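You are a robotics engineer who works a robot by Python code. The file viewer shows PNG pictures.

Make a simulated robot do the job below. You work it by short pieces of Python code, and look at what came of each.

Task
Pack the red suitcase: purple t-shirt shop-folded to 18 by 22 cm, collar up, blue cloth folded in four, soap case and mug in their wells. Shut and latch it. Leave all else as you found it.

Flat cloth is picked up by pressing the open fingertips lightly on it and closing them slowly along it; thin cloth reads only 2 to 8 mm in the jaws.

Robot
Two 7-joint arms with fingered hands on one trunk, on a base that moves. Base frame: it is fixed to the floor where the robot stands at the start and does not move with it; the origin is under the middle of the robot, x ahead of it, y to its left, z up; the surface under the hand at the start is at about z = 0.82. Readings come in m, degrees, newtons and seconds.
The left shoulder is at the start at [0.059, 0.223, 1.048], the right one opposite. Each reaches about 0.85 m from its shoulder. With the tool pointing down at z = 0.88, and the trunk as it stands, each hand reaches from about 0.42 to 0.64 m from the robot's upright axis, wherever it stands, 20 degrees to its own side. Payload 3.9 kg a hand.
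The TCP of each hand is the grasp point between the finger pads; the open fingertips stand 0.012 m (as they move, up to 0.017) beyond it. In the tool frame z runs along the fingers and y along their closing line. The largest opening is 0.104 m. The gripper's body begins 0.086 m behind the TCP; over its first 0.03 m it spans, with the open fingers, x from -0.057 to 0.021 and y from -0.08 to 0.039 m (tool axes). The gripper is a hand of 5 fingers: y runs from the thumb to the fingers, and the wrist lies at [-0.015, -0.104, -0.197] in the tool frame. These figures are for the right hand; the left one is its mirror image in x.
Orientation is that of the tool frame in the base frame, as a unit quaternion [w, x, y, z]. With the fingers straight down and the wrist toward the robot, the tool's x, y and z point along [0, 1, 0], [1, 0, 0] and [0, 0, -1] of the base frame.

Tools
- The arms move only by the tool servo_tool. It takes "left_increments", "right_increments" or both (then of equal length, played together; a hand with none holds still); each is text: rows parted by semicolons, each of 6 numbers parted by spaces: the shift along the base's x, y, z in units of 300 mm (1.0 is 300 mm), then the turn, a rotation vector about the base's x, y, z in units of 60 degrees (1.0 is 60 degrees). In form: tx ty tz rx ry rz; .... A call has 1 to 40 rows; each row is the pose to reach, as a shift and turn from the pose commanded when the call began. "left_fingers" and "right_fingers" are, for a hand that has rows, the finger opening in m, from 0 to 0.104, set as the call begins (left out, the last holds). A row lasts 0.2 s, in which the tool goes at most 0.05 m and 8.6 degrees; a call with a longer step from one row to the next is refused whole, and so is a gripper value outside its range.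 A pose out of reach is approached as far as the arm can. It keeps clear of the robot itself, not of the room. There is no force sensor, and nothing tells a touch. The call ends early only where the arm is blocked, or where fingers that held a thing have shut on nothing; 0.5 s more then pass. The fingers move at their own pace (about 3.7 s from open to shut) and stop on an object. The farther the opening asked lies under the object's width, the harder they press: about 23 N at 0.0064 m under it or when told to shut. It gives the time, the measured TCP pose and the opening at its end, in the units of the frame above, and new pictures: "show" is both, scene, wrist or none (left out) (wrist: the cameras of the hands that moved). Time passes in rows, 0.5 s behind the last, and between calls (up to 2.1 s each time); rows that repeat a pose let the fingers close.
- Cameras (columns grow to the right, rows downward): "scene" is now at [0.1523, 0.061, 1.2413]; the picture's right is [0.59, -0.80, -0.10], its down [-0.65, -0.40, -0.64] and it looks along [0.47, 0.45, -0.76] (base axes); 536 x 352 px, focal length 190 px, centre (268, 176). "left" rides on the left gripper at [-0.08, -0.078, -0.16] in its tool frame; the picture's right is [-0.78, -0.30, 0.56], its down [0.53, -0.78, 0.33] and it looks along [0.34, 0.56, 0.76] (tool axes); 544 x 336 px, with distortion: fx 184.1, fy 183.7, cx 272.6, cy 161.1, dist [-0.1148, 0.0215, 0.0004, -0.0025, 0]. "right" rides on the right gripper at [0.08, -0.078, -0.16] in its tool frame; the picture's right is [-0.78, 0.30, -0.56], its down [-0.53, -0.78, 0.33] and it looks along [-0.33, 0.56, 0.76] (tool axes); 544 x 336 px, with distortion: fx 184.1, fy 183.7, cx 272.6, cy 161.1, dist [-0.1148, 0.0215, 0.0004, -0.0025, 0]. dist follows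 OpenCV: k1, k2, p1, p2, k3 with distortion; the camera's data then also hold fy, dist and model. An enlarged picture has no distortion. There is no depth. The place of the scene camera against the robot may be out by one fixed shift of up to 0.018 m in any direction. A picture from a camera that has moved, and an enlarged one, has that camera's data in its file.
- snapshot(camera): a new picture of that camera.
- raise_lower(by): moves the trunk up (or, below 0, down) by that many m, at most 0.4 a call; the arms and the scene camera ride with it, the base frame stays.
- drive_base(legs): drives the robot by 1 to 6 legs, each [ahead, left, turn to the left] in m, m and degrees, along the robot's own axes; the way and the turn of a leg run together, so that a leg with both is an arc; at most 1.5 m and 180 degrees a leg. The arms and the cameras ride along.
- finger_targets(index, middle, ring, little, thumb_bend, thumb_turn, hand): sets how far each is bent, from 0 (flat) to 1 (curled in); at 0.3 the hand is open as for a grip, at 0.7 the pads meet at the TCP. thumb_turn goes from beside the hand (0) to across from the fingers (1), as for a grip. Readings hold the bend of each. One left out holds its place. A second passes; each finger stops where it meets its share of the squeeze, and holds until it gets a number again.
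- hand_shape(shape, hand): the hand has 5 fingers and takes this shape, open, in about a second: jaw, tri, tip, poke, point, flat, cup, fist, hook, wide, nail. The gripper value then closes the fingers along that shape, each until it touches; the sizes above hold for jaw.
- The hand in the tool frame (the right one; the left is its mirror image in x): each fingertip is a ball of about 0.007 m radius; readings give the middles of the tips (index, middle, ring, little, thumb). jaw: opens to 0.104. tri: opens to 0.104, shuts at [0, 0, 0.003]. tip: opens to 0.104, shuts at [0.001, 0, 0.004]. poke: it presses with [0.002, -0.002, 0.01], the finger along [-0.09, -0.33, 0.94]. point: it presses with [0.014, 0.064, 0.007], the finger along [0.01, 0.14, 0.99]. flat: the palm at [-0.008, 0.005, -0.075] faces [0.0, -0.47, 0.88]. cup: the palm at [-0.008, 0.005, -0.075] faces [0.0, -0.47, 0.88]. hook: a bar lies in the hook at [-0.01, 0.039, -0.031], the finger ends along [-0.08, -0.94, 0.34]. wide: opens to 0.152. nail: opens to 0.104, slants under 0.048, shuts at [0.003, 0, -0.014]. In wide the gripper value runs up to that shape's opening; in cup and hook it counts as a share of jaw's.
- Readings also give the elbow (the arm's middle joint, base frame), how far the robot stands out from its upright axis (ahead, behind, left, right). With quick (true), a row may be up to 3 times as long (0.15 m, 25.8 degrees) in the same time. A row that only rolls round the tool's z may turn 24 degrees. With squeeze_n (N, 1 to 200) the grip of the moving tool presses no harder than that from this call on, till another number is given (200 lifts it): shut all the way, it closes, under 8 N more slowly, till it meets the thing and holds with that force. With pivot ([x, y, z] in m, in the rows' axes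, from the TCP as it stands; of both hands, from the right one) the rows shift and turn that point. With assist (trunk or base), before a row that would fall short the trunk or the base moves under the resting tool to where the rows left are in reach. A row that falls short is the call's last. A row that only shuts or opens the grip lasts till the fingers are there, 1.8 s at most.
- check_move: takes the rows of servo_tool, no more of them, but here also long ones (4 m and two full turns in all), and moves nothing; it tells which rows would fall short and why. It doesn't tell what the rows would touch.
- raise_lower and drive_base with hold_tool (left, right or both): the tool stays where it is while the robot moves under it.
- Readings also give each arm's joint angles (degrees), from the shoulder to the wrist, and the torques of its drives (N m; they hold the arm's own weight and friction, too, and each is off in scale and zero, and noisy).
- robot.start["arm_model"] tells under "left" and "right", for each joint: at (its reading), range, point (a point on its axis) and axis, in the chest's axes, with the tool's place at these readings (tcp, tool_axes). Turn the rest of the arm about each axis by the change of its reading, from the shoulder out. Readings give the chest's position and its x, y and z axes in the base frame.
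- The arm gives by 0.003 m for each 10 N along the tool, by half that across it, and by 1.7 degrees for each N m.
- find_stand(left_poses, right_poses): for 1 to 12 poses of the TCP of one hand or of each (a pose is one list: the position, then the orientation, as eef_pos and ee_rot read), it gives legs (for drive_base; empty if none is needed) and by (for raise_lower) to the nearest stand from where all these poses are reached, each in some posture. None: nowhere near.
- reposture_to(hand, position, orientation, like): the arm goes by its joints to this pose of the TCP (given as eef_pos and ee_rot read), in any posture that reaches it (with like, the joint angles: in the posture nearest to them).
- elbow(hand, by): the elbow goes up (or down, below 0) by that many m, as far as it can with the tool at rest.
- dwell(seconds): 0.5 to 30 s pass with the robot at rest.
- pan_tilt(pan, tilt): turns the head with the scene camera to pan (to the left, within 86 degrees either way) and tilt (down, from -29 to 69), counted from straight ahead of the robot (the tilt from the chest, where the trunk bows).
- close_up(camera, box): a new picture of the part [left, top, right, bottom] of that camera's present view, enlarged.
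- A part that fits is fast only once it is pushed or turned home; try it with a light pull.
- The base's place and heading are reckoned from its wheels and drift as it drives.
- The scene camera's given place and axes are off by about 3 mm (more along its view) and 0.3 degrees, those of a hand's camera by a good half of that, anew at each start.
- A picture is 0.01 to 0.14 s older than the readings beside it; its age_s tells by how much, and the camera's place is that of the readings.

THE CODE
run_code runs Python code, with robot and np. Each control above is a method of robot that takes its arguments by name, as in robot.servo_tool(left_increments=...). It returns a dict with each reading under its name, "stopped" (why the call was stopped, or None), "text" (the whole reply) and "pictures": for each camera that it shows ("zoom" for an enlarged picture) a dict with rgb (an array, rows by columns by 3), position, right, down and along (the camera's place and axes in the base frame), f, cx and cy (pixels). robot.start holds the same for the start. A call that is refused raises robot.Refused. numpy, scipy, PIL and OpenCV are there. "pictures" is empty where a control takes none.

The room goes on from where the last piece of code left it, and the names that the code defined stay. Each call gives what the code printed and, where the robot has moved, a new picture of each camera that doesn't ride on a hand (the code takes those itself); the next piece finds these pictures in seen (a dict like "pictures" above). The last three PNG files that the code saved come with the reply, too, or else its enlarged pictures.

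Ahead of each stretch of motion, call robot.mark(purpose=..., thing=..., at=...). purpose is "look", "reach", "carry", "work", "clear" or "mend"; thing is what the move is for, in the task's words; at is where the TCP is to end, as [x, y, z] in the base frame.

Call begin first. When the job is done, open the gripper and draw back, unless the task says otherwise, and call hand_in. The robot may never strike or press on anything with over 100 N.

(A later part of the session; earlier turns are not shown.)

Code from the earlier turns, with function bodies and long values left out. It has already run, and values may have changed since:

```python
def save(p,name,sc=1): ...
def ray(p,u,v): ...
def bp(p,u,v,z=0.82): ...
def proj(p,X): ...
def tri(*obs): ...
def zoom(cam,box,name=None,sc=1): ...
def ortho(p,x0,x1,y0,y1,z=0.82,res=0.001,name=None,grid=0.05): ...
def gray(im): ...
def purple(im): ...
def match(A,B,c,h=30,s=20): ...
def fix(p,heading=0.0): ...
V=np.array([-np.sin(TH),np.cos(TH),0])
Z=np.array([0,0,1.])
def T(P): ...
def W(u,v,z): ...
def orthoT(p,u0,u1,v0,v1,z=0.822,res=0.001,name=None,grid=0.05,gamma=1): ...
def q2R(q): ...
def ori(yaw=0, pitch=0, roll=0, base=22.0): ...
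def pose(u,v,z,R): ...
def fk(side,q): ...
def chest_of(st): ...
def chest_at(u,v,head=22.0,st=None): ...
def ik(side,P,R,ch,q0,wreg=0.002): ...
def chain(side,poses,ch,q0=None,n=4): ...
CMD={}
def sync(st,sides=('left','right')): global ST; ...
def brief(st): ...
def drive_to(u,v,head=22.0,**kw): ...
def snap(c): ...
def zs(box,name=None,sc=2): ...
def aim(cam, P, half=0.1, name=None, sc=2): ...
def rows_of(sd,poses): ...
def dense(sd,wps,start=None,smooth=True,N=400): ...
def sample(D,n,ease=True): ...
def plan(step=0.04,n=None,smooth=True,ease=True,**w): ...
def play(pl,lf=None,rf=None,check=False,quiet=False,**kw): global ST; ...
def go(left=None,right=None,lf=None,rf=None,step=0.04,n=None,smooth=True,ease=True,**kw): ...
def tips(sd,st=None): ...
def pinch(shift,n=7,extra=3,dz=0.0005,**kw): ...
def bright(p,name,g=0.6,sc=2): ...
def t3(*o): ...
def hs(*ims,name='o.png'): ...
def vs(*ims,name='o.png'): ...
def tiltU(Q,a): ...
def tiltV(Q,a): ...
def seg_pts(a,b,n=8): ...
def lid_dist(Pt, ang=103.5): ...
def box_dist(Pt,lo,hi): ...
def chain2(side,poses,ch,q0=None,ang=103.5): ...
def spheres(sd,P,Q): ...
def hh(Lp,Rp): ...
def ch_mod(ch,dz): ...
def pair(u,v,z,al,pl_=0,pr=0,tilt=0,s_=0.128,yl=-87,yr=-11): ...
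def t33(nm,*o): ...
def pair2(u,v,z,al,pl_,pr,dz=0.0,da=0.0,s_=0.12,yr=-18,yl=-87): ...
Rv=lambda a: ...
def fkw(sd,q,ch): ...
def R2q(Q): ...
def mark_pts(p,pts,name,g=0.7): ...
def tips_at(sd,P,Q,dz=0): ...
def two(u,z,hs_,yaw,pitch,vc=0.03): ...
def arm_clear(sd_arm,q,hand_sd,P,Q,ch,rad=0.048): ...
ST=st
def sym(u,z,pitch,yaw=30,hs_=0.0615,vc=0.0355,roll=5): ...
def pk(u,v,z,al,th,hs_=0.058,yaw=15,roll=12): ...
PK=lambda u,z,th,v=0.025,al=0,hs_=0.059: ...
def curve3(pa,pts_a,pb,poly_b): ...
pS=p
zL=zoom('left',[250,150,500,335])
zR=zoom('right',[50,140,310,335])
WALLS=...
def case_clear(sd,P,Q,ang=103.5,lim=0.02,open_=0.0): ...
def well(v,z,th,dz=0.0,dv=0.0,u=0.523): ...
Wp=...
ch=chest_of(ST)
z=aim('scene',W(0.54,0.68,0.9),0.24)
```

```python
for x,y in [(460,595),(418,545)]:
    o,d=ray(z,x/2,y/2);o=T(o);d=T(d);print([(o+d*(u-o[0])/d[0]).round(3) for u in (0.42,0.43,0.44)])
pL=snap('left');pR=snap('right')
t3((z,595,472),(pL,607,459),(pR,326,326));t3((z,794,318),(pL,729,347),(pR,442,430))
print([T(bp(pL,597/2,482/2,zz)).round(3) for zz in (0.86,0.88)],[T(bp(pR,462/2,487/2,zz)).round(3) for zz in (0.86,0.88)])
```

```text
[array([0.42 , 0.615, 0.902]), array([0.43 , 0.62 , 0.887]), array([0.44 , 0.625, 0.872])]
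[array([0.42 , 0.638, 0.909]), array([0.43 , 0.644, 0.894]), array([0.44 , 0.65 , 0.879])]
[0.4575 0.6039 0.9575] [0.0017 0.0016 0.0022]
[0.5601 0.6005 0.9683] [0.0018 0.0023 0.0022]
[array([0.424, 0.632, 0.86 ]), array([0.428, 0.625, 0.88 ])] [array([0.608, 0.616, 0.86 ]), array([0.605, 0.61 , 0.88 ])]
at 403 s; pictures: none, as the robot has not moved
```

```python
Wp=[well(0.624,0.985,0,dz=0.011,u=0.527),well(0.64,0.963,-2,dz=0.01,u=0.526),well(0.695,0.928,-5,dz=0.007,dv=0.006,u=0.525),well(0.742,0.90,-9,dz=0.003,dv=0.01,u=0.524),well(0.766,0.886,-12,dv=0.012,u=0.524)]
for p_ in Wp[-2:]: print(hh(*p_)[0],case_clear('left',*p_[0],open_=0.03),case_clear('right',*p_[1],open_=0.03))
t=go([p[0] for p in Wp],[p[1] for p in Wp],step=0.016,check=True)
if 'every row' in t: st=go([p[0] for p in Wp],[p[1] for p in Wp],step=0.016)
z=aim('scene',W(0.54,0.70,0.88),0.24);bright(z,'s.png',0.7)
pL=snap('left');pR=snap('right');bright(pL,'l.png',0.6);bright(pR,'r.png',0.6)
```

```text
0.026 {'near': (0.016, 1)} {'div': (0.019, 1)}
0.027 {'near': (0.008, 3), 'lid': (0.039, 2)} {'back': (0.016, 2), 'div': (0.011, 1), 'lid': (0.027, 2)}
every row is in reach
t 407.7 stopped None base [-0.0925, 0.3901, 68.2] T [0.0604 0.3963] chest [0.0566 0.388  1.1489]
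  left [0.4625 0.7605 0.8861] err [-0.5238  0.5324  0.1   ] ang 0.4 w 0.0 elbow [0.11 0.84 1.12] q [89.0, 12.4, -94.8, 88.5, 53.8, -80.9, 113.3]
  right [0.5844 0.7717 0.8864] err [-0.5755 -0.34    0.4   ] ang 0.3 w 0.0 elbow [0.5  0.46 1.1 ] q [84.1, 11.4, -71.9, 27.4, 101.0, -77.6, -44.2]
at 408 s; pictures: scene, s.png, l.png, r.png
```

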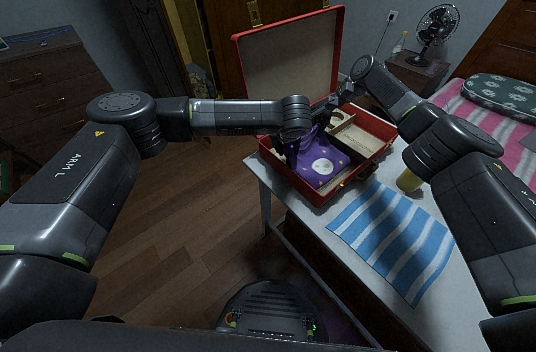

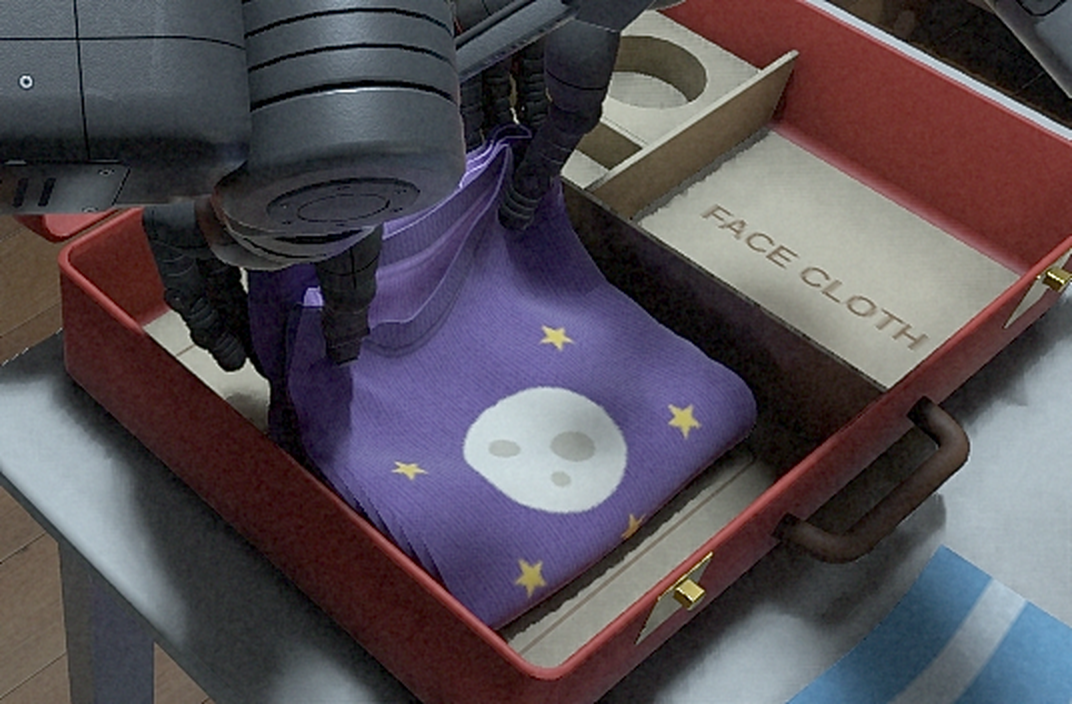

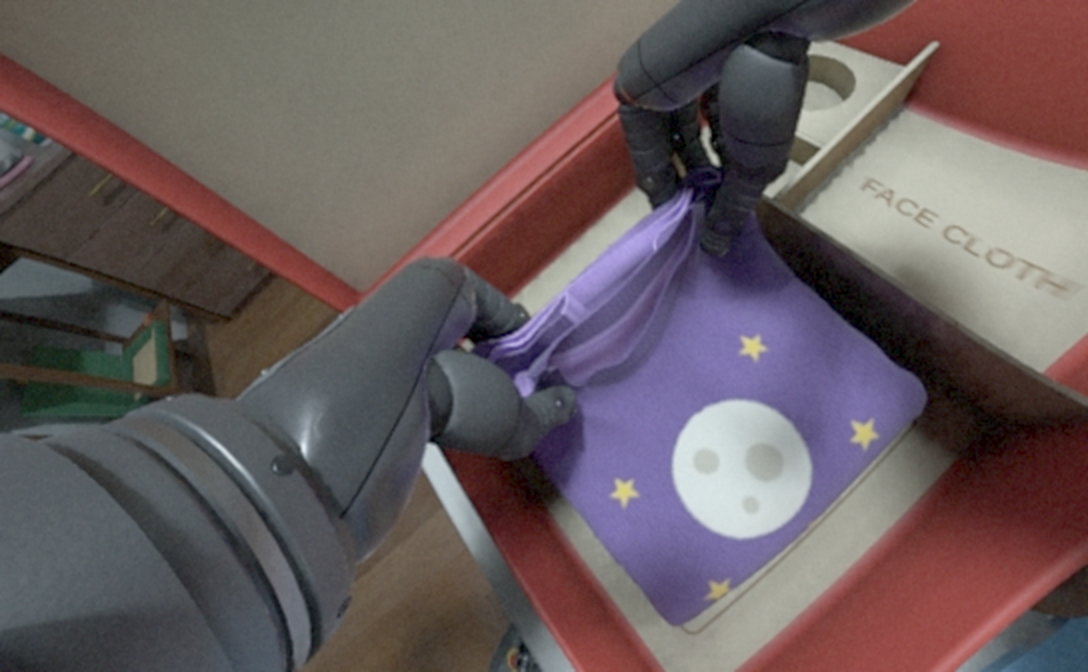

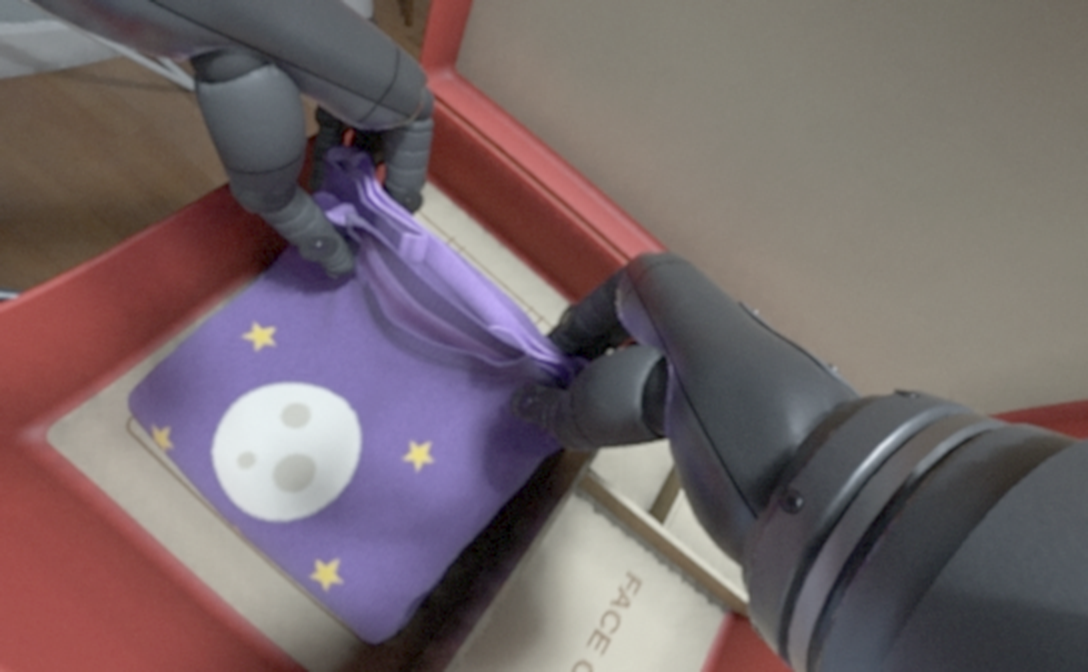

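```python
robot.mark(purpose='clear',thing='purple t-shirt',at=list(map(float,W(0.59,0.78,0.96))))
p1=well(0.771,0.888,-12,dv=0.012,u=0.524)
st=go([p1[0]],[p1[1]],lf=0.036,rf=0.036,n=6,quiet=True)
p2=well(0.785,0.905,-10,dv=0.012,u=0.524);p3=well(0.795,0.935,-6,dv=0.012,u=0.524)
for p_ in (p1,p2,p3): print(case_clear('left',*p_[0],open_=0.036),case_clear('right',*p_[1],open_=0.036))
z=aim('scene',W(0.54,0.72,0.88),0.22);bright(z,'s.png',0.7)
pL=snap('left');pR=snap('right');bright(pL,'l.png',0.6);bright(pR,'r.png',0.6)
```

```text
{'near': (0.009, 3), 'lid': (0.032, 2)} {'back': (0.01, 2), 'div': (0.013, 1), 'lid': (0.021, 2)}
{'near': (0.017, 1), 'lid': (0.024, 2)} {'back': (0.011, 1), 'lid': (0.012, 2)}
{'lid': (0.024, 2)} {'lid': (0.013, 2)}
at 410 s; pictures: scene, s.png, l.png, r.png
```

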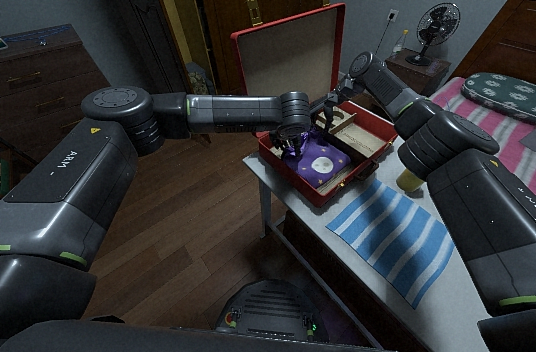

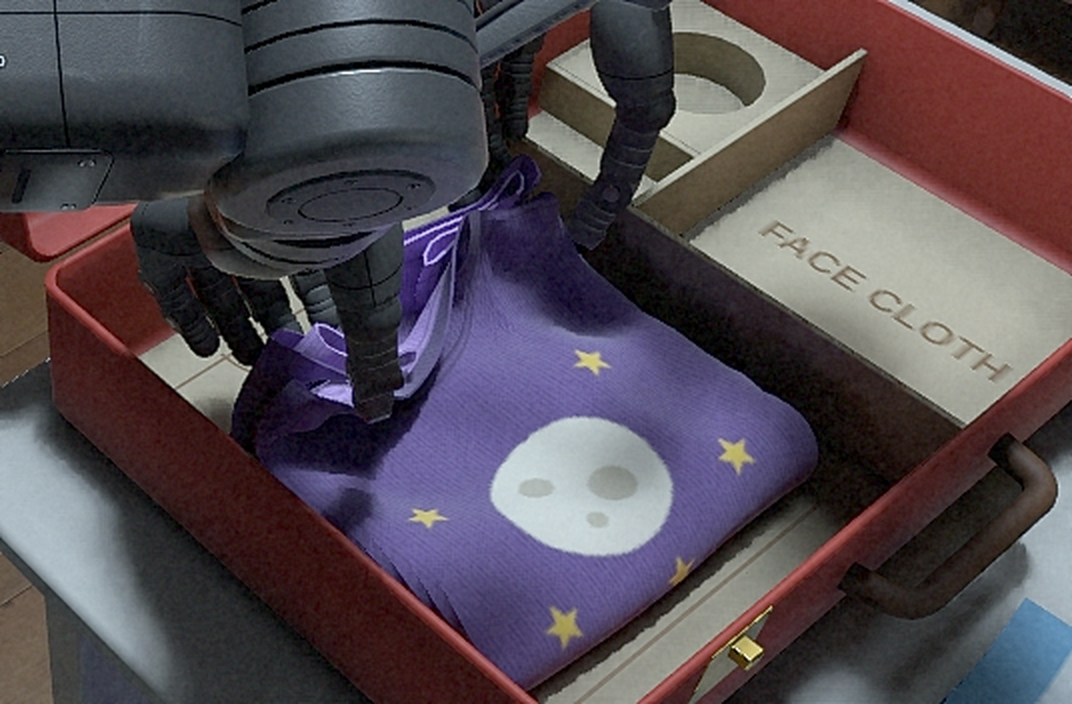

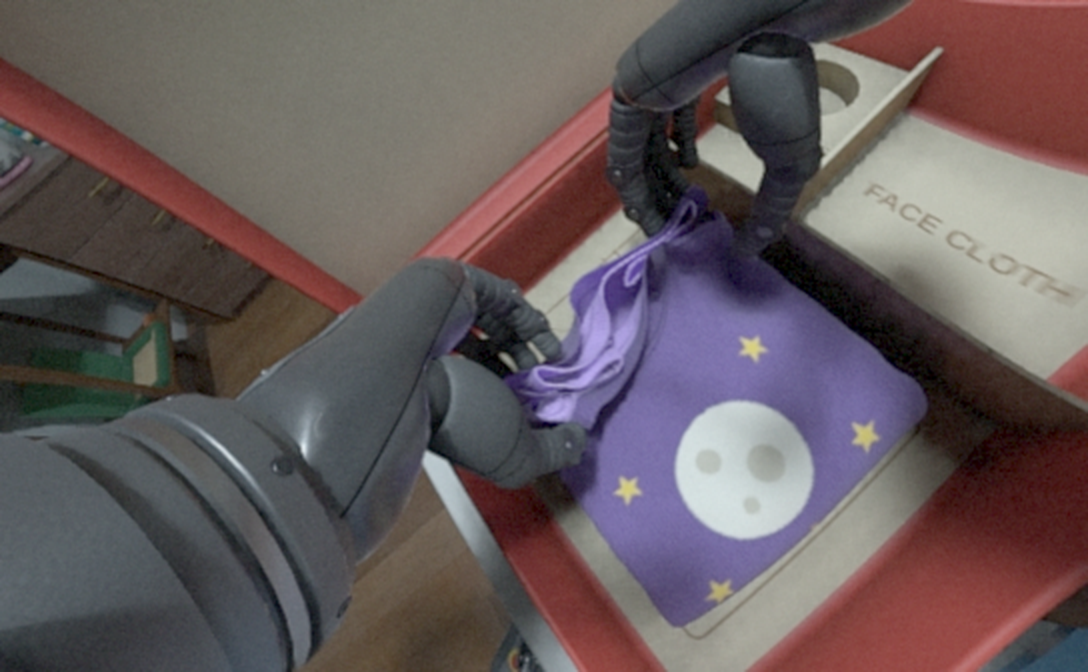

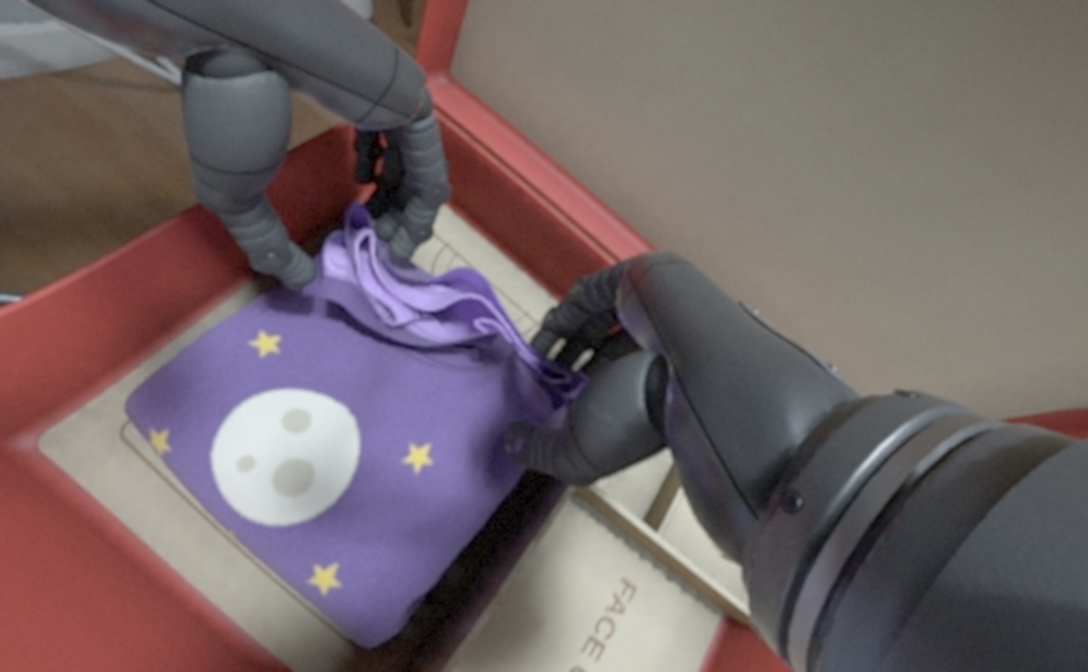

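```python
def well2(v,z,th,u=0.524,hs_=0.054,yaw=28,roll=6,dv=0.008):
    L,R=pk(u,v,z,90,th,hs_=hs_,yaw=yaw,roll=roll)
    return (L[0]-dv/2*V,L[1]),(R[0]+dv/2*V,R[1])
S_=[well(0.779,0.925,-8,dv=0.012,u=0.524),well2(0.755,0.935,5),well2(0.727,0.905,15),well2(0.73,0.884,18),well2(0.775,0.884,20),well2(0.802,0.873,22),well2(0.81,0.856,22)]
for p_ in S_: print(hh(*p_)[0],case_clear('left',*p_[0],open_=0.01),case_clear('right',*p_[1],open_=0.01))
ch=chest_of(ST);chain2('left',[p[0] for p in S_],ch);chain2('right',[p[1] for p in S_],ch)
t=go([p[0] for p in S_],[p[1] for p in S_],step=0.02,check=True)
```

```text
0.027 {} {'lid': (0.033, 2)}
0.022 {} {}
0.022 {} {}
0.022 {} {}
0.022 {'near': (0.019, 7)} {}
0.022 {'near': (0.011, 7), 'back': (0.018, 1), 'lid': (0.029, 1)} {'back': (0.01, 1), 'lid': (0.021, 1)}
0.022 {'near': (0.008, 7), 'back': (0.01, 1), 'lid': (0.021, 3)} {'back': (0.002, 1), 'div': (0.011, 7), 'div2': (0.016, 7), 'lid': (0.014, 3)}
left [0.463 0.773 0.925] q [ 94.  13. -95.  89.  56. -84. 112.] err 0.000 0.0 elbow [0.11 0.84 1.15] lid 0.20 case 0.22 table 0.30
left [0.47  0.751 0.935] q [  98.    6. -101.   91.   51.  -87.  106.] err 0.000 0.0 elbow [0.14 0.82 1.17] lid 0.23 case 0.22 table 0.30
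left [0.47  0.723 0.905] q [  96.   -2. -107.   91.   43.  -94.  113.] err 0.000 0.0 elbow [0.17 0.79 1.16] lid 0.25 case 0.17 table 0.25
left [0.47  0.726 0.884] q [  95.   -3. -110.   90.   40.  -94.  114.] err 0.000 0.0 elbow [0.18 0.78 1.14] lid 0.25 case 0.14 table 0.22
left [0.47  0.771 0.884] q [  95.    0. -112.   88.   38.  -90.  112.] err 0.000 0.0 elbow [0.16 0.79 1.15] lid 0.23 case 0.14 table 0.21
left [0.47  0.798 0.873] q [  95.    2. -115.   86.   36.  -88.  111.] err 0.000 0.0 elbow [0.16 0.8  1.14] lid 0.22 case 0.12 table 0.20
left [0.47  0.806 0.856] q [  93.    2. -116.   85.   34.  -86.  112.] err 0.000 0.0 elbow [0.16 0.8  1.13] lid 0.21 case 0.10 table 0.18
right [0.585 0.785 0.925] q [ 87.  11. -70.  28. 102. -78. -44.] err 0.000 0.0 elbow [0.5  0.46 1.11] lid 0.20 case 0.22 table 0.29
right [0.578 0.759 0.935] q [ 80.  27. -65.  56. 104. -70. -50.] err 0.000 0.0 elbow [0.54 0.38 1.08] lid 0.26 case 0.21 table 0.26
right [0.578 0.731 0.905] q [ 69.  36. -60.  69. 107. -60. -56.] err 0.000 0.0 elbow [0.55 0.32 1.04] lid 0.30 case 0.17 table 0.22
right [0.578 0.734 0.884] q [ 66.  36. -59.  69. 108. -57. -61.] err 0.000 0.0 elbow [0.55 0.31 1.02] lid 0.30 case 0.14 table 0.20
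right [0.578 0.779 0.884] q [ 68.  28. -58.  58. 108. -57. -65.] err 0.000 0.0 elbow [0.54 0.36 1.03] lid 0.26 case 0.13 table 0.21
right [0.578 0.806 0.873] q [ 68.  23. -57.  50. 109. -56. -71.] err 0.000 0.0 elbow [0.52 0.39 1.02] lid 0.23 case 0.12 table 0.20
right [0.578 0.814 0.856] q [ 68.  20. -57.  45. 110. -56. -75.] err 0.000 0.0 elbow [0.52 0.4  1.02] lid 0.22 case 0.10 table 0.18
every row is in reach
at 410 s; pictures: scene
```

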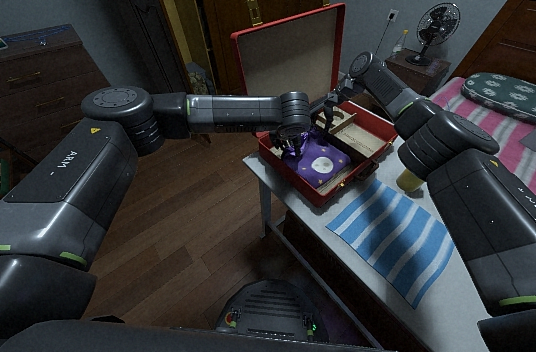

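```python
st=go([S_[0][0],S_[1][0]],[S_[0][1],S_[1][1]],step=0.02)
z=aim('scene',W(0.54,0.74,0.86),0.2);bright(z,'s.png',0.7)
zL=aim('left',W(0.524,0.76,0.86),0.14);bright(zL,'l.png',0.6)
zR=aim('right',W(0.524,0.76,0.86),0.14);bright(zR,'r.png',0.6)
```

```text
t 412.4 stopped None base [-0.0925, 0.3901, 68.2] T [0.0604 0.3963] chest [0.0567 0.3874 1.149 ]
  left [0.4696 0.7512 0.9352] err [-0.4069  0.1858  0.2   ] ang 0.1 w 0.0378 elbow [0.14 0.82 1.17] q [98.0, 6.2, -100.6, 91.0, 50.3, -87.1, 106.0]
  right [0.5783 0.7583 0.9358] err [ 0.2687 -0.7073  0.8   ] ang 0.1 w 0.0368 elbow [0.54 0.38 1.09] q [80.7, 27.7, -67.5, 56.3, 106.4, -69.0, -50.6]
at 412 s; pictures: scene, s.png, l.png, r.png
```

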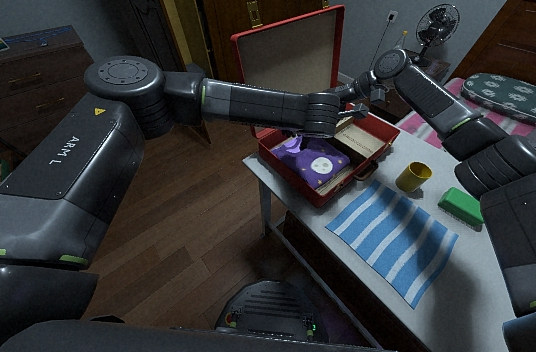

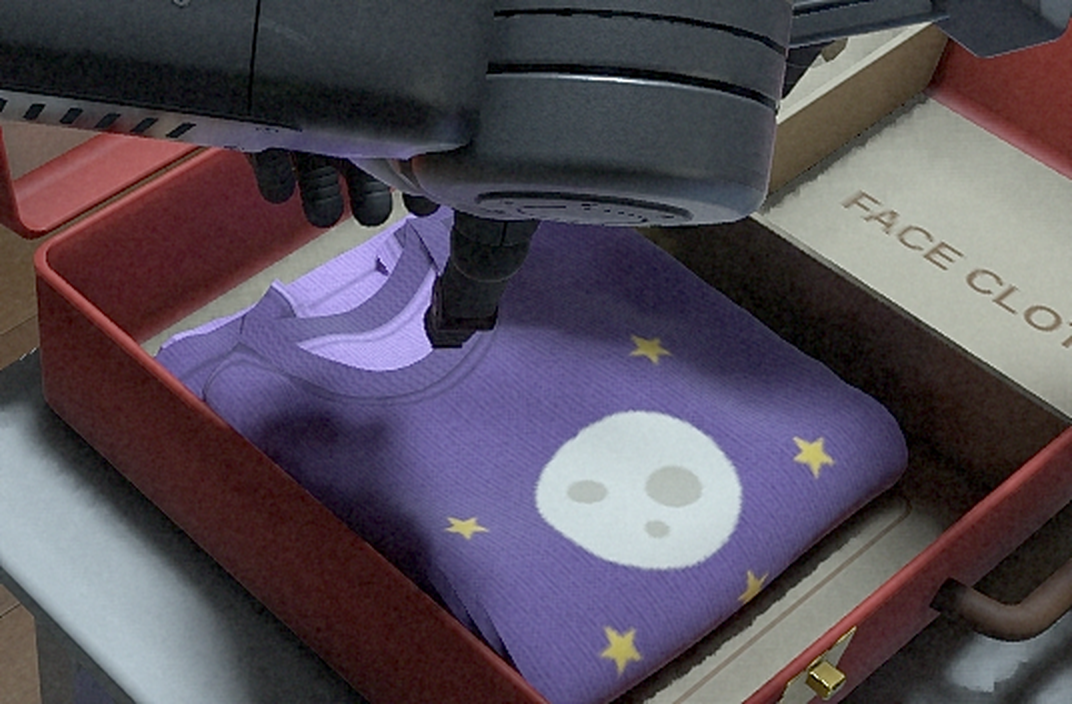

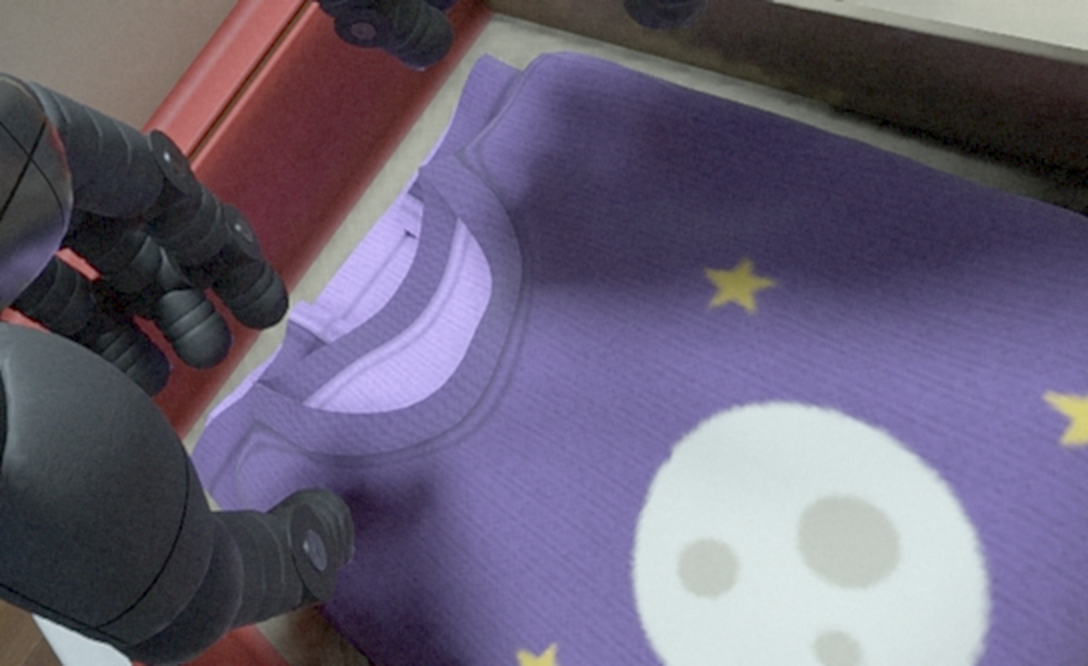

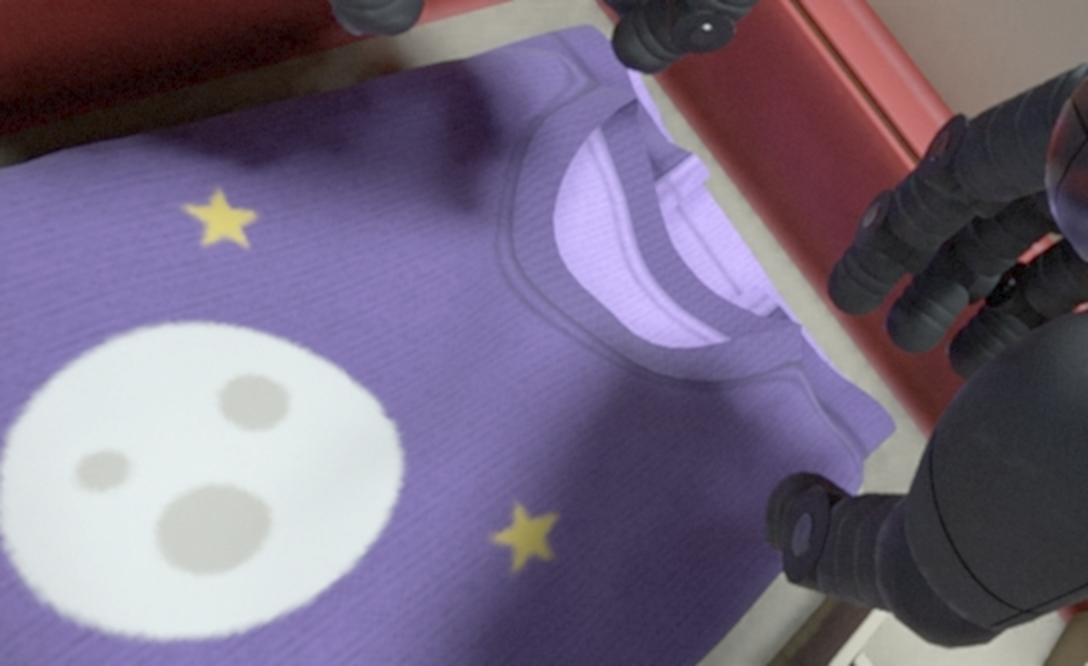

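```python
pL=snap('left');pR=snap('right')
print('stars');t3((zL,739,286),(zR,526,538),(z,649,348))
print('crater');t3((zL,848,541),(zR,214,529),(z,674,486))
print('collar tips');t3((zL,420,168),(zR,800,325));t3((zL,256,383),(zR,636,98))
print('hem corner far');t3((zL,486,55),(zR,895,428))
print('hem flap');t3((zL,300,303),(zR,694,154),(z,275,281))
orthoT(pL,0.38,0.68,0.56,0.89,z=0.845,res=0.0004,name='o.png',gamma=0.6,grid=0.02)
orthoT(pR,0.38,0.68,0.56,0.89,z=0.845,res=0.0004,name='o2.png',gamma=0.6,grid=0.02)
```

```text
stars
[0.5605 0.7113 0.8703] [0.0034 0.0024 0.0028]
crater
[0.5227 0.6666 0.8653] [0.003  0.0023 0.0036]
collar tips
[0.5606 0.842  0.8318] [0.0011 0.0011]
[0.4645 0.8324 0.8455] [0.0015 0.0015]
hem corner far
[0.6112 0.8505 0.8298] [0.0009 0.0009]
hem flap
[0.4944 0.8296 0.8552] [0.0015 0.0019 0.0005]
at 412 s; pictures: o.png, o2.png
```

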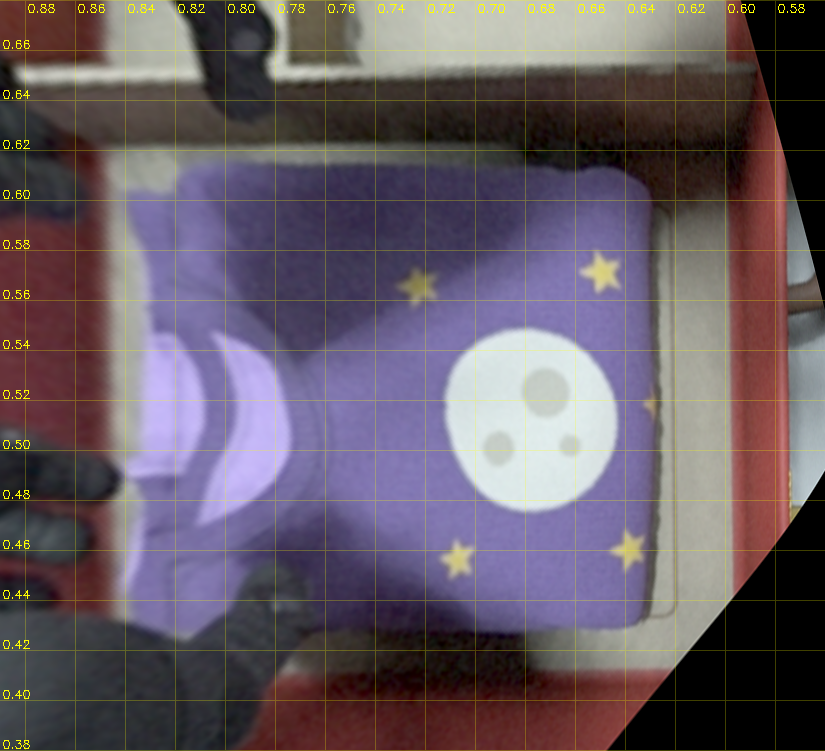

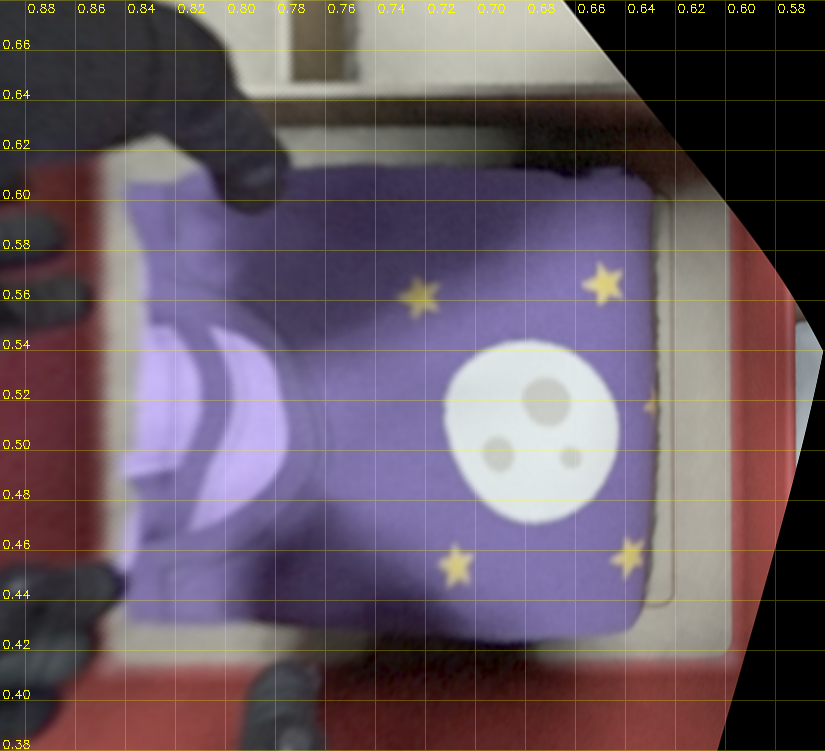

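```python
def pix(p,u,v,z=0.845): return tuple(proj(p,W(u,v,z))[0]*2)
for nm,s_,l_,r_ in [('star far',(649,348),(0.566,0.723),(0.561,0.722)),('star near',(465,528),(0.457,0.707),(0.454,0.707)),('star ff',(812,456),(0.571,0.650),(0.567,0.649)),('star nf',(620,648),(0.460,0.639),(0.457,0.638)),('crater',(674,486),(0.523,0.672),(0.519,0.671)),('crater2',(587,492),(0.501,0.691),(0.498,0.690)),('print ff',(908,503),(0.594,0.622),(0.600,0.623))]:
    print(nm,end=' ');t3((z,*s_),(pL,*pix(pL,*l_)),(pR,*pix(pR,*r_)))
```

```text
star far [0.5599 0.7114 0.8716] [0.0032 0.003  0.0018]
star near [0.4604 0.7008 0.8605] [0.0032 0.0019 0.0019]
star ff [0.5662 0.646  0.8672] [0.0049 0.0035 0.002 ]
star nf [0.4632 0.6363 0.8595] [0.0042 0.0027 0.0017]
crater [0.5221 0.6665 0.8664] [0.0038 0.0029 0.0018]
crater2 [0.5018 0.685  0.8619] [0.0034 0.0025 0.0015]
print ff [0.6007 0.6204 0.838 ] [0.0046 0.0036 0.0022]
at 412 s; pictures: none, as the robot has not moved
```

```python
robot.mark(purpose='clear',thing='purple t-shirt',at=list(map(float,W(0.62,0.60,1.02))))
Lw=[(W(0.45,0.72,0.985),CMD['left'][1]),(W(0.36,0.68,1.02),ori(yaw=46-20,pitch=5))]
Rw=[(W(0.59,0.72,0.985),CMD['right'][1]),(W(0.60,0.66,1.03),ori(yaw=46+65,pitch=5))]
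pl=plan(step=0.035,left=Lw,right=Rw);print([hh(a,b)[0] for a,b in zip(pl['left'],pl['right'])])
t=play(pl,check=True)
if 'every row' in t: st=play(pl)
z=aim('scene',W(0.55,0.42,0.82),0.26);bright(z,'s.png',0.8)
orthoT(z,0.34,0.80,0.22,0.62,z=0.822,res=0.0005,name='o.png',gamma=0.8)
z2=aim('scene',W(0.58,0.72,0.85),0.26);bright(z2,'s2.png',0.8)
```

```text
[np.float64(0.033), np.float64(0.05), np.float64(0.076), np.float64(0.104), np.float64(0.129), np.float64(0.145), np.float64(0.161), np.float64(0.174)]
every row is in reach
t 414.9 stopped None base [-0.0925, 0.3901, 68.2] T [0.0604 0.3963] chest [0.056  0.3868 1.1488]
  left [0.3595 0.6802 1.0202] err [-0.5296  0.1672  0.2   ] ang 0.3 w 0.0378 elbow [0.04 0.87 1.22] q [106.5, 25.0, -90.4, 123.7, 60.8, -80.4, 83.1]
  right [0.5995 0.659  1.0306] err [-0.4789 -0.9986  0.6   ] ang 0.2 w 0.0368 elbow [0.57 0.28 1.12] q [86.1, 46.4, -64.5, 79.5, 104.2, -73.6, -34.1]
at 415 s; pictures: scene, s.png, o.png, s2.png
```

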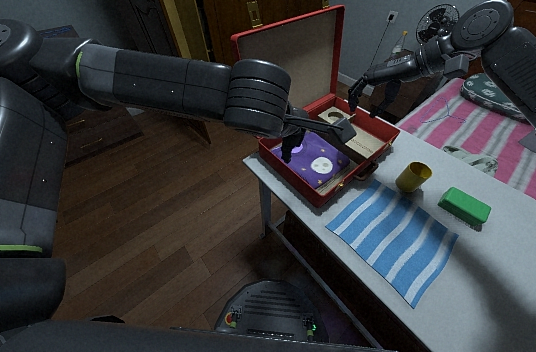

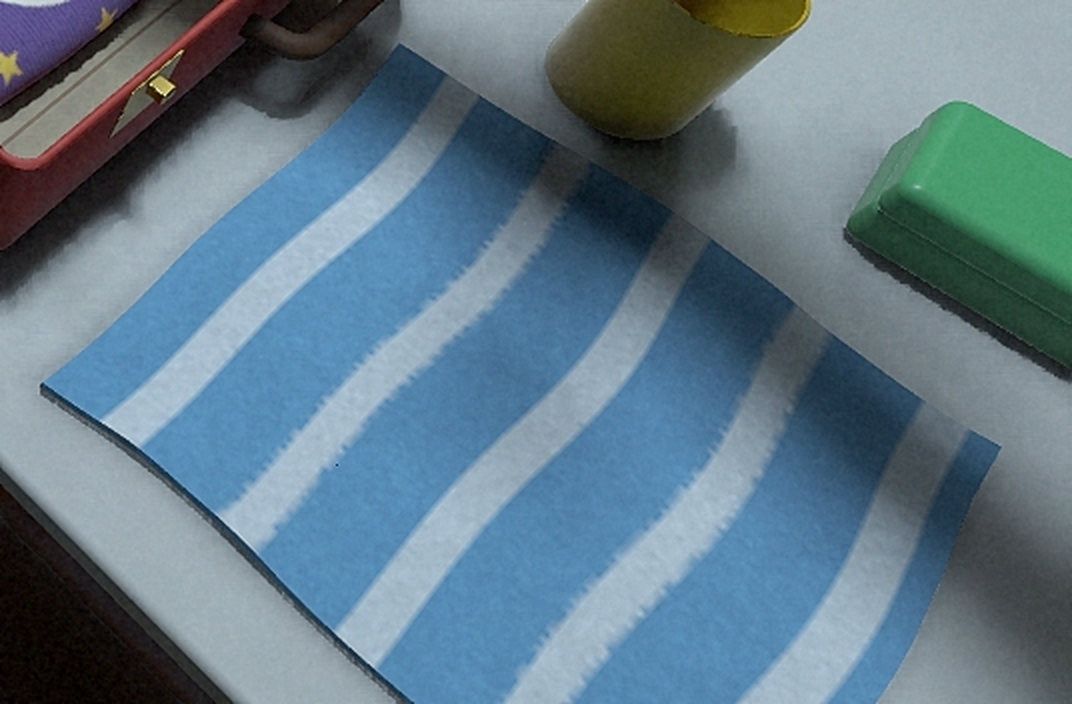

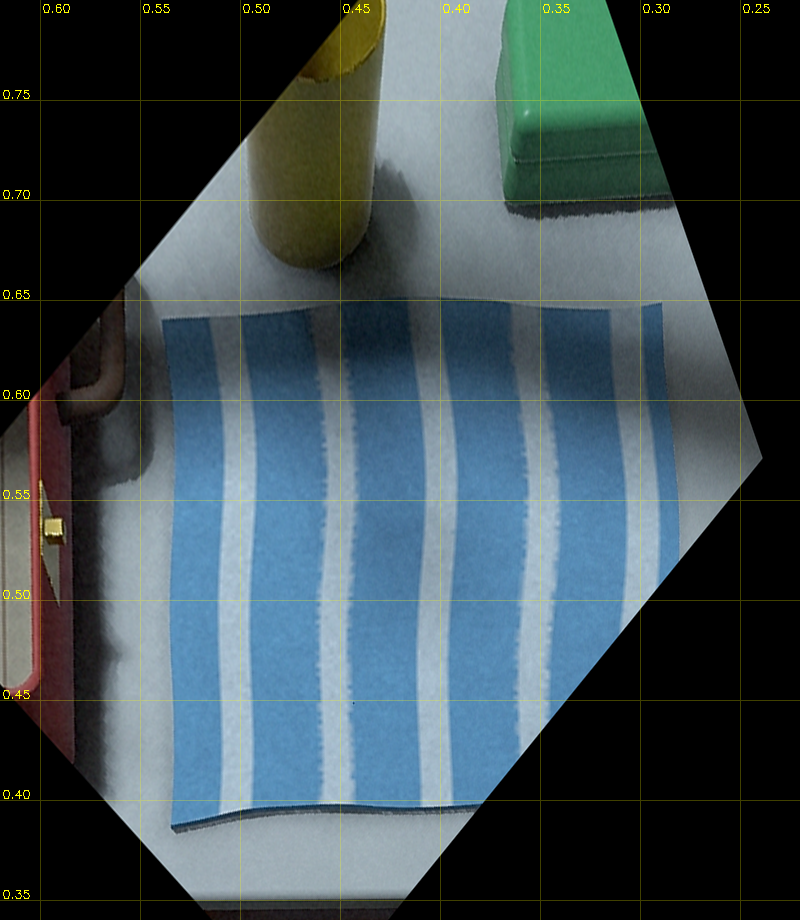

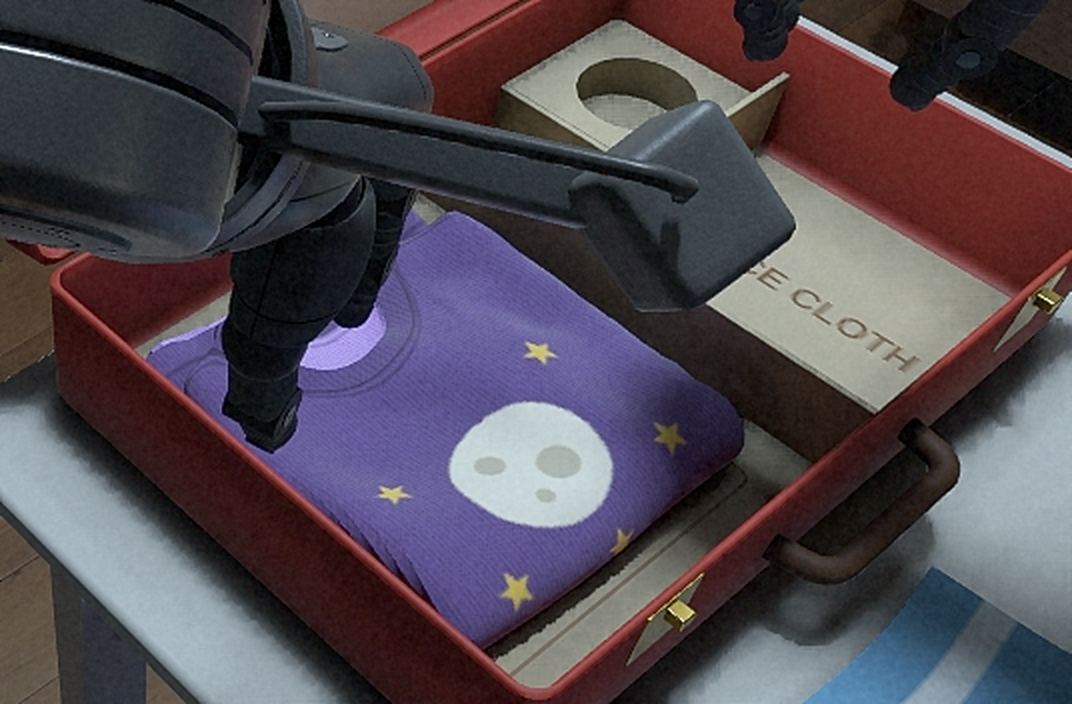

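```python
robot.mark(purpose='reach',thing='blue cloth',at=list(map(float,W(0.62,0.31,0.833))))
st=drive_to(0.0,0.19,21.9);brief(st)
QL=ori(yaw=-80,pitch=0);QR=ori(yaw=80,pitch=0)
PL=W(0.412,0.308,0.833);PR=W(0.615,0.310,0.833)
ch=chest_of(ST)
qR=chain2('right',[(PR+0.04*Z,QR),(PR,QR)],ch);qL=chain2('left',[(PL+0.04*Z,QL),(PL,QL)],ch)
print(hh((PL,QL),(PR,QR)),arm_clear('right',qR,'left',PL,QL,ch),arm_clear('left',qL,'right',PR,QR,ch))
for v in (0.15,0.05):
    a=(W(0.412,v,0.84),QL);b=(W(0.615,v,0.84),QR)
    q1=chain2('right',[b],ch,q0=qR);q2=chain2('left',[a],ch,q0=qL);print(arm_clear('right',q1,'left',*a,ch))
z=aim('scene',W(0.55,0.38,0.82),0.26);bright(z,'s.png',0.8)
```

```text
t 417.6 stopped None base [-0.0656, 0.1768, 21.5] T [0.0054 0.1885] chest [-0.0067  0.1884  1.1488]
  left [0.4151 0.1717 1.0199] err [0. 0. 0.] ang 0.0 w 0.0378 elbow [0.33 0.53 1.22] q [106.4, 25.0, -90.3, 123.7, 60.8, -80.5, 83.1]
  right [ 0.5657 -0.0158  1.0301] err [0. 0. 0.] ang 0.0 w 0.0368 elbow [ 0.27 -0.26  1.12] q [86.1, 46.2, -64.5, 79.5, 104.2, -73.5, -34.0]
right [0.615 0.31  0.873] q [ 85. -19. -71.   8.  99. -64. -63.] err 0.001 0.4 elbow [0.33 0.09 1.11] lid 0.69 case 0.41 table 0.25
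right [0.615 0.31  0.833] q [ 81. -19. -71.   7.  99. -60. -65.] err 0.004 1.2 elbow [0.33 0.09 1.09] lid 0.68 case 0.40 table 0.21
left [0.412 0.308 0.873] q [ 76.  54. -83. 113.  94. -53. -27.] err 0.000 0.0 elbow [0.23 0.66 1.09] lid 0.30 case 0.20 table 0.25
left [0.412 0.308 0.833] q [ 72.  53. -85. 110.  91. -49. -29.] err 0.000 0.0 elbow [0.23 0.66 1.07] lid 0.30 case 0.17 table 0.21
(np.float64(0.067), np.int64(5), np.int64(13)) (np.float64(0.124), 5) (np.float64(0.131), 13)
right [0.615 0.15  0.84 ] q [ 82.  -6. -67.   4. 102. -76. -79.] err 0.015 4.9 elbow [0.35 0.02 1.09] lid 0.83 case 0.55 table 0.21
left [0.412 0.15  0.84 ] q [ 74.  28. -87. 104.  76. -52.  -5.] err 0.000 0.0 elbow [0.32 0.54 1.05] lid 0.36 case 0.18 table 0.22
(np.float64(0.111), 5)
right [0.615 0.05  0.84 ] q [ 82.   3. -66.   4. 103. -82. -87.] err 0.018 5.6 elbow [ 0.35 -0.04  1.09] lid 0.93 case 0.65 table 0.21
left [0.412 0.05  0.84 ] q [ 75.  11. -87.  92.  71. -53.   1.] err 0.000 0.0 elbow [0.34 0.45 1.05] lid 0.44 case 0.20 table 0.22
(np.float64(0.094), 10)
at 418 s; pictures: scene, s.png
```

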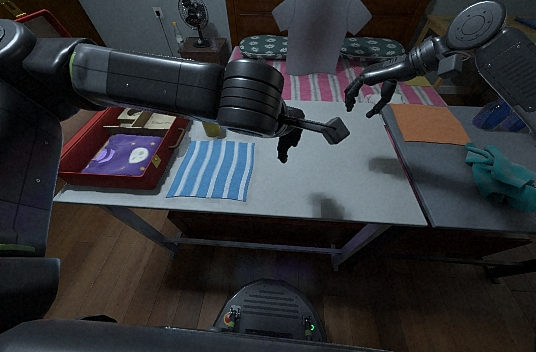

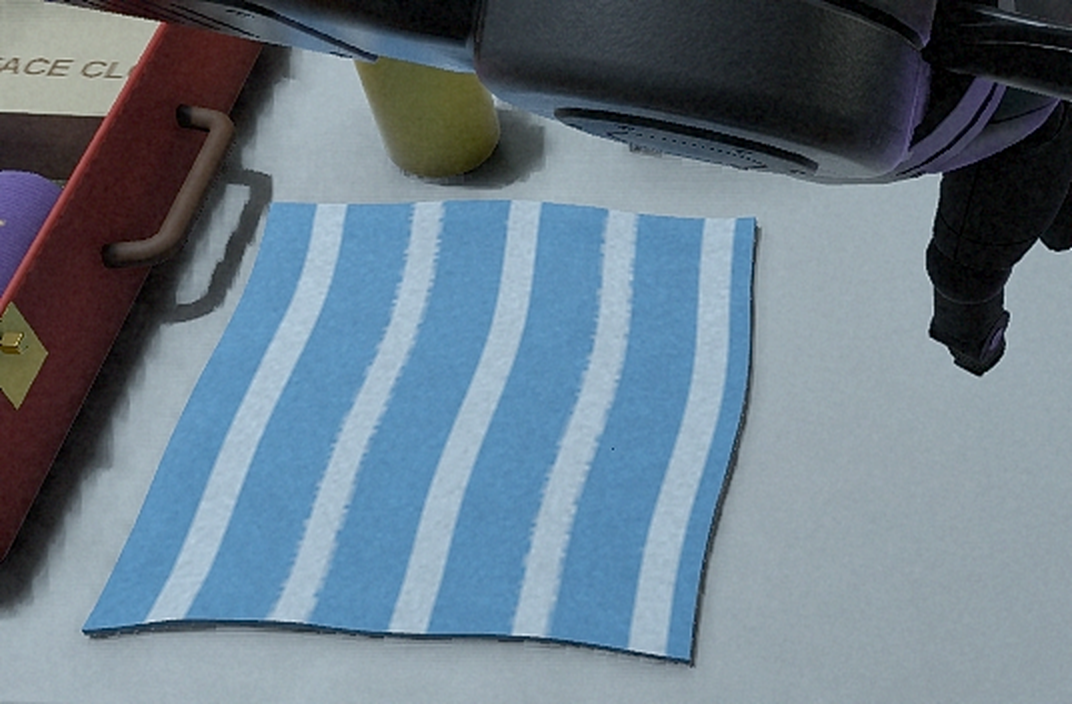

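```python
for nm,x,y in [('NR',692,659),('FR',756,217),('NL',83,630),('FL',271,203),('Rmid',745,415),('R2',704,560)]: print(nm,T(bp(z,x/2,y/2,0.825)).round(3))
QL=ori(yaw=-75,pitch=0);QR=tiltV(ori(yaw=64,pitch=-4),-9)
PL=W(0.408,0.313,0.834);PR=W(0.612,0.313,0.834)
Lw=[(W(0.41,0.26,0.94),ori(yaw=-55)),(PL+0.035*Z,QL)];Rw=[(W(0.60,0.18,0.95),tiltV(ori(yaw=64,pitch=0),-6)),(PR+0.035*Z,QR)]
pl=plan(step=0.035,left=Lw,right=Rw);print([hh(a,b)[0] for a,b in zip(pl['left'],pl['right'])])
chain2('right',Rw+[(PR,QR),(W(0.612,0.04,0.84),QR)],ch)
t=play(pl,check=True)
if 'every row' in t:
    st=play(pl,0.033,0.033)
    zL=aim('left',PL,0.08);mark_pts(zL,tips_at('left',PL,QL),'l.png',0.8)
    zR=aim('right',PR,0.08);mark_pts(zR,tips_at('right',PR,QR),'r.png',0.8)
    print([T(x).round(3) for x in tips_at('left',PL,QL)],[T(x).round(3) for x in tips_at('right',PR,QR)])
```

```text
NR [0.389 0.281 0.825]
FR [0.643 0.287 0.825]
NL [0.383 0.531 0.825]
FL [0.634 0.535 0.825]
Rmid [0.515 0.276 0.825]
R2 [0.436 0.283 0.825]
[np.float64(0.165), np.float64(0.156), np.float64(0.142), np.float64(0.12), np.float64(0.099), np.float64(0.079), np.float64(0.064), np.float64(0.049), np.float64(0.037), np.float64(0.031), np.float64(0.026)]
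right [0.6  0.18 0.95] q [ 84.  21. -75.  73.  83. -59. -17.] err 0.000 0.0 elbow [ 0.34 -0.14  1.1 ] lid 0.82 case 0.56 table 0.28
right [0.612 0.313 0.869] q [ 81.  -4. -81.  48.  76. -51. -16.] err 0.000 0.0 elbow [0.35 0.   1.08] lid 0.66 case 0.39 table 0.25
right [0.612 0.313 0.834] q [ 78.  -5. -82.  45.  75. -48. -18.] err 0.000 0.0 elbow [0.34 0.01 1.06] lid 0.66 case 0.38 table 0.21
right [0.612 0.04  0.84 ] q [ 73.  34. -75.  71.  87. -53. -36.] err 0.000 0.0 elbow [ 0.3  -0.21  1.05] lid 0.93 case 0.64 table 0.22
every row is in reach
t 421.0 stopped None base [-0.0656, 0.1768, 21.5] T [0.0054 0.1885] chest [-0.0069  0.1904  1.1486]
  left [0.4068 0.3122 0.8692] err [-1.2081 -0.7501  0.2   ] ang 0.3 w 0.0323 elbow [0.24 0.67 1.13] q [88.9, 55.2, -99.7, 115.8, 93.3, -43.2, -19.0]
  right [0.6115 0.3117 0.8691] err [-0.4982 -1.2739  0.1   ] ang 0.2 w 0.0336 elbow [ 0.35 -0.    1.08] q [81.9, -2.2, -83.5, 50.6, 77.5, -50.1, -14.8]
[array([0.408, 0.289, 0.83 ]), array([0.424, 0.293, 0.83 ]), array([0.441, 0.296, 0.832]), array([0.402, 0.336, 0.831])] [array([0.618, 0.337, 0.83 ]), array([0.632, 0.329, 0.831]), array([0.646, 0.323, 0.838]), array([0.602, 0.291, 0.831])]
at 421 s; pictures: scene, l.png, r.png
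```

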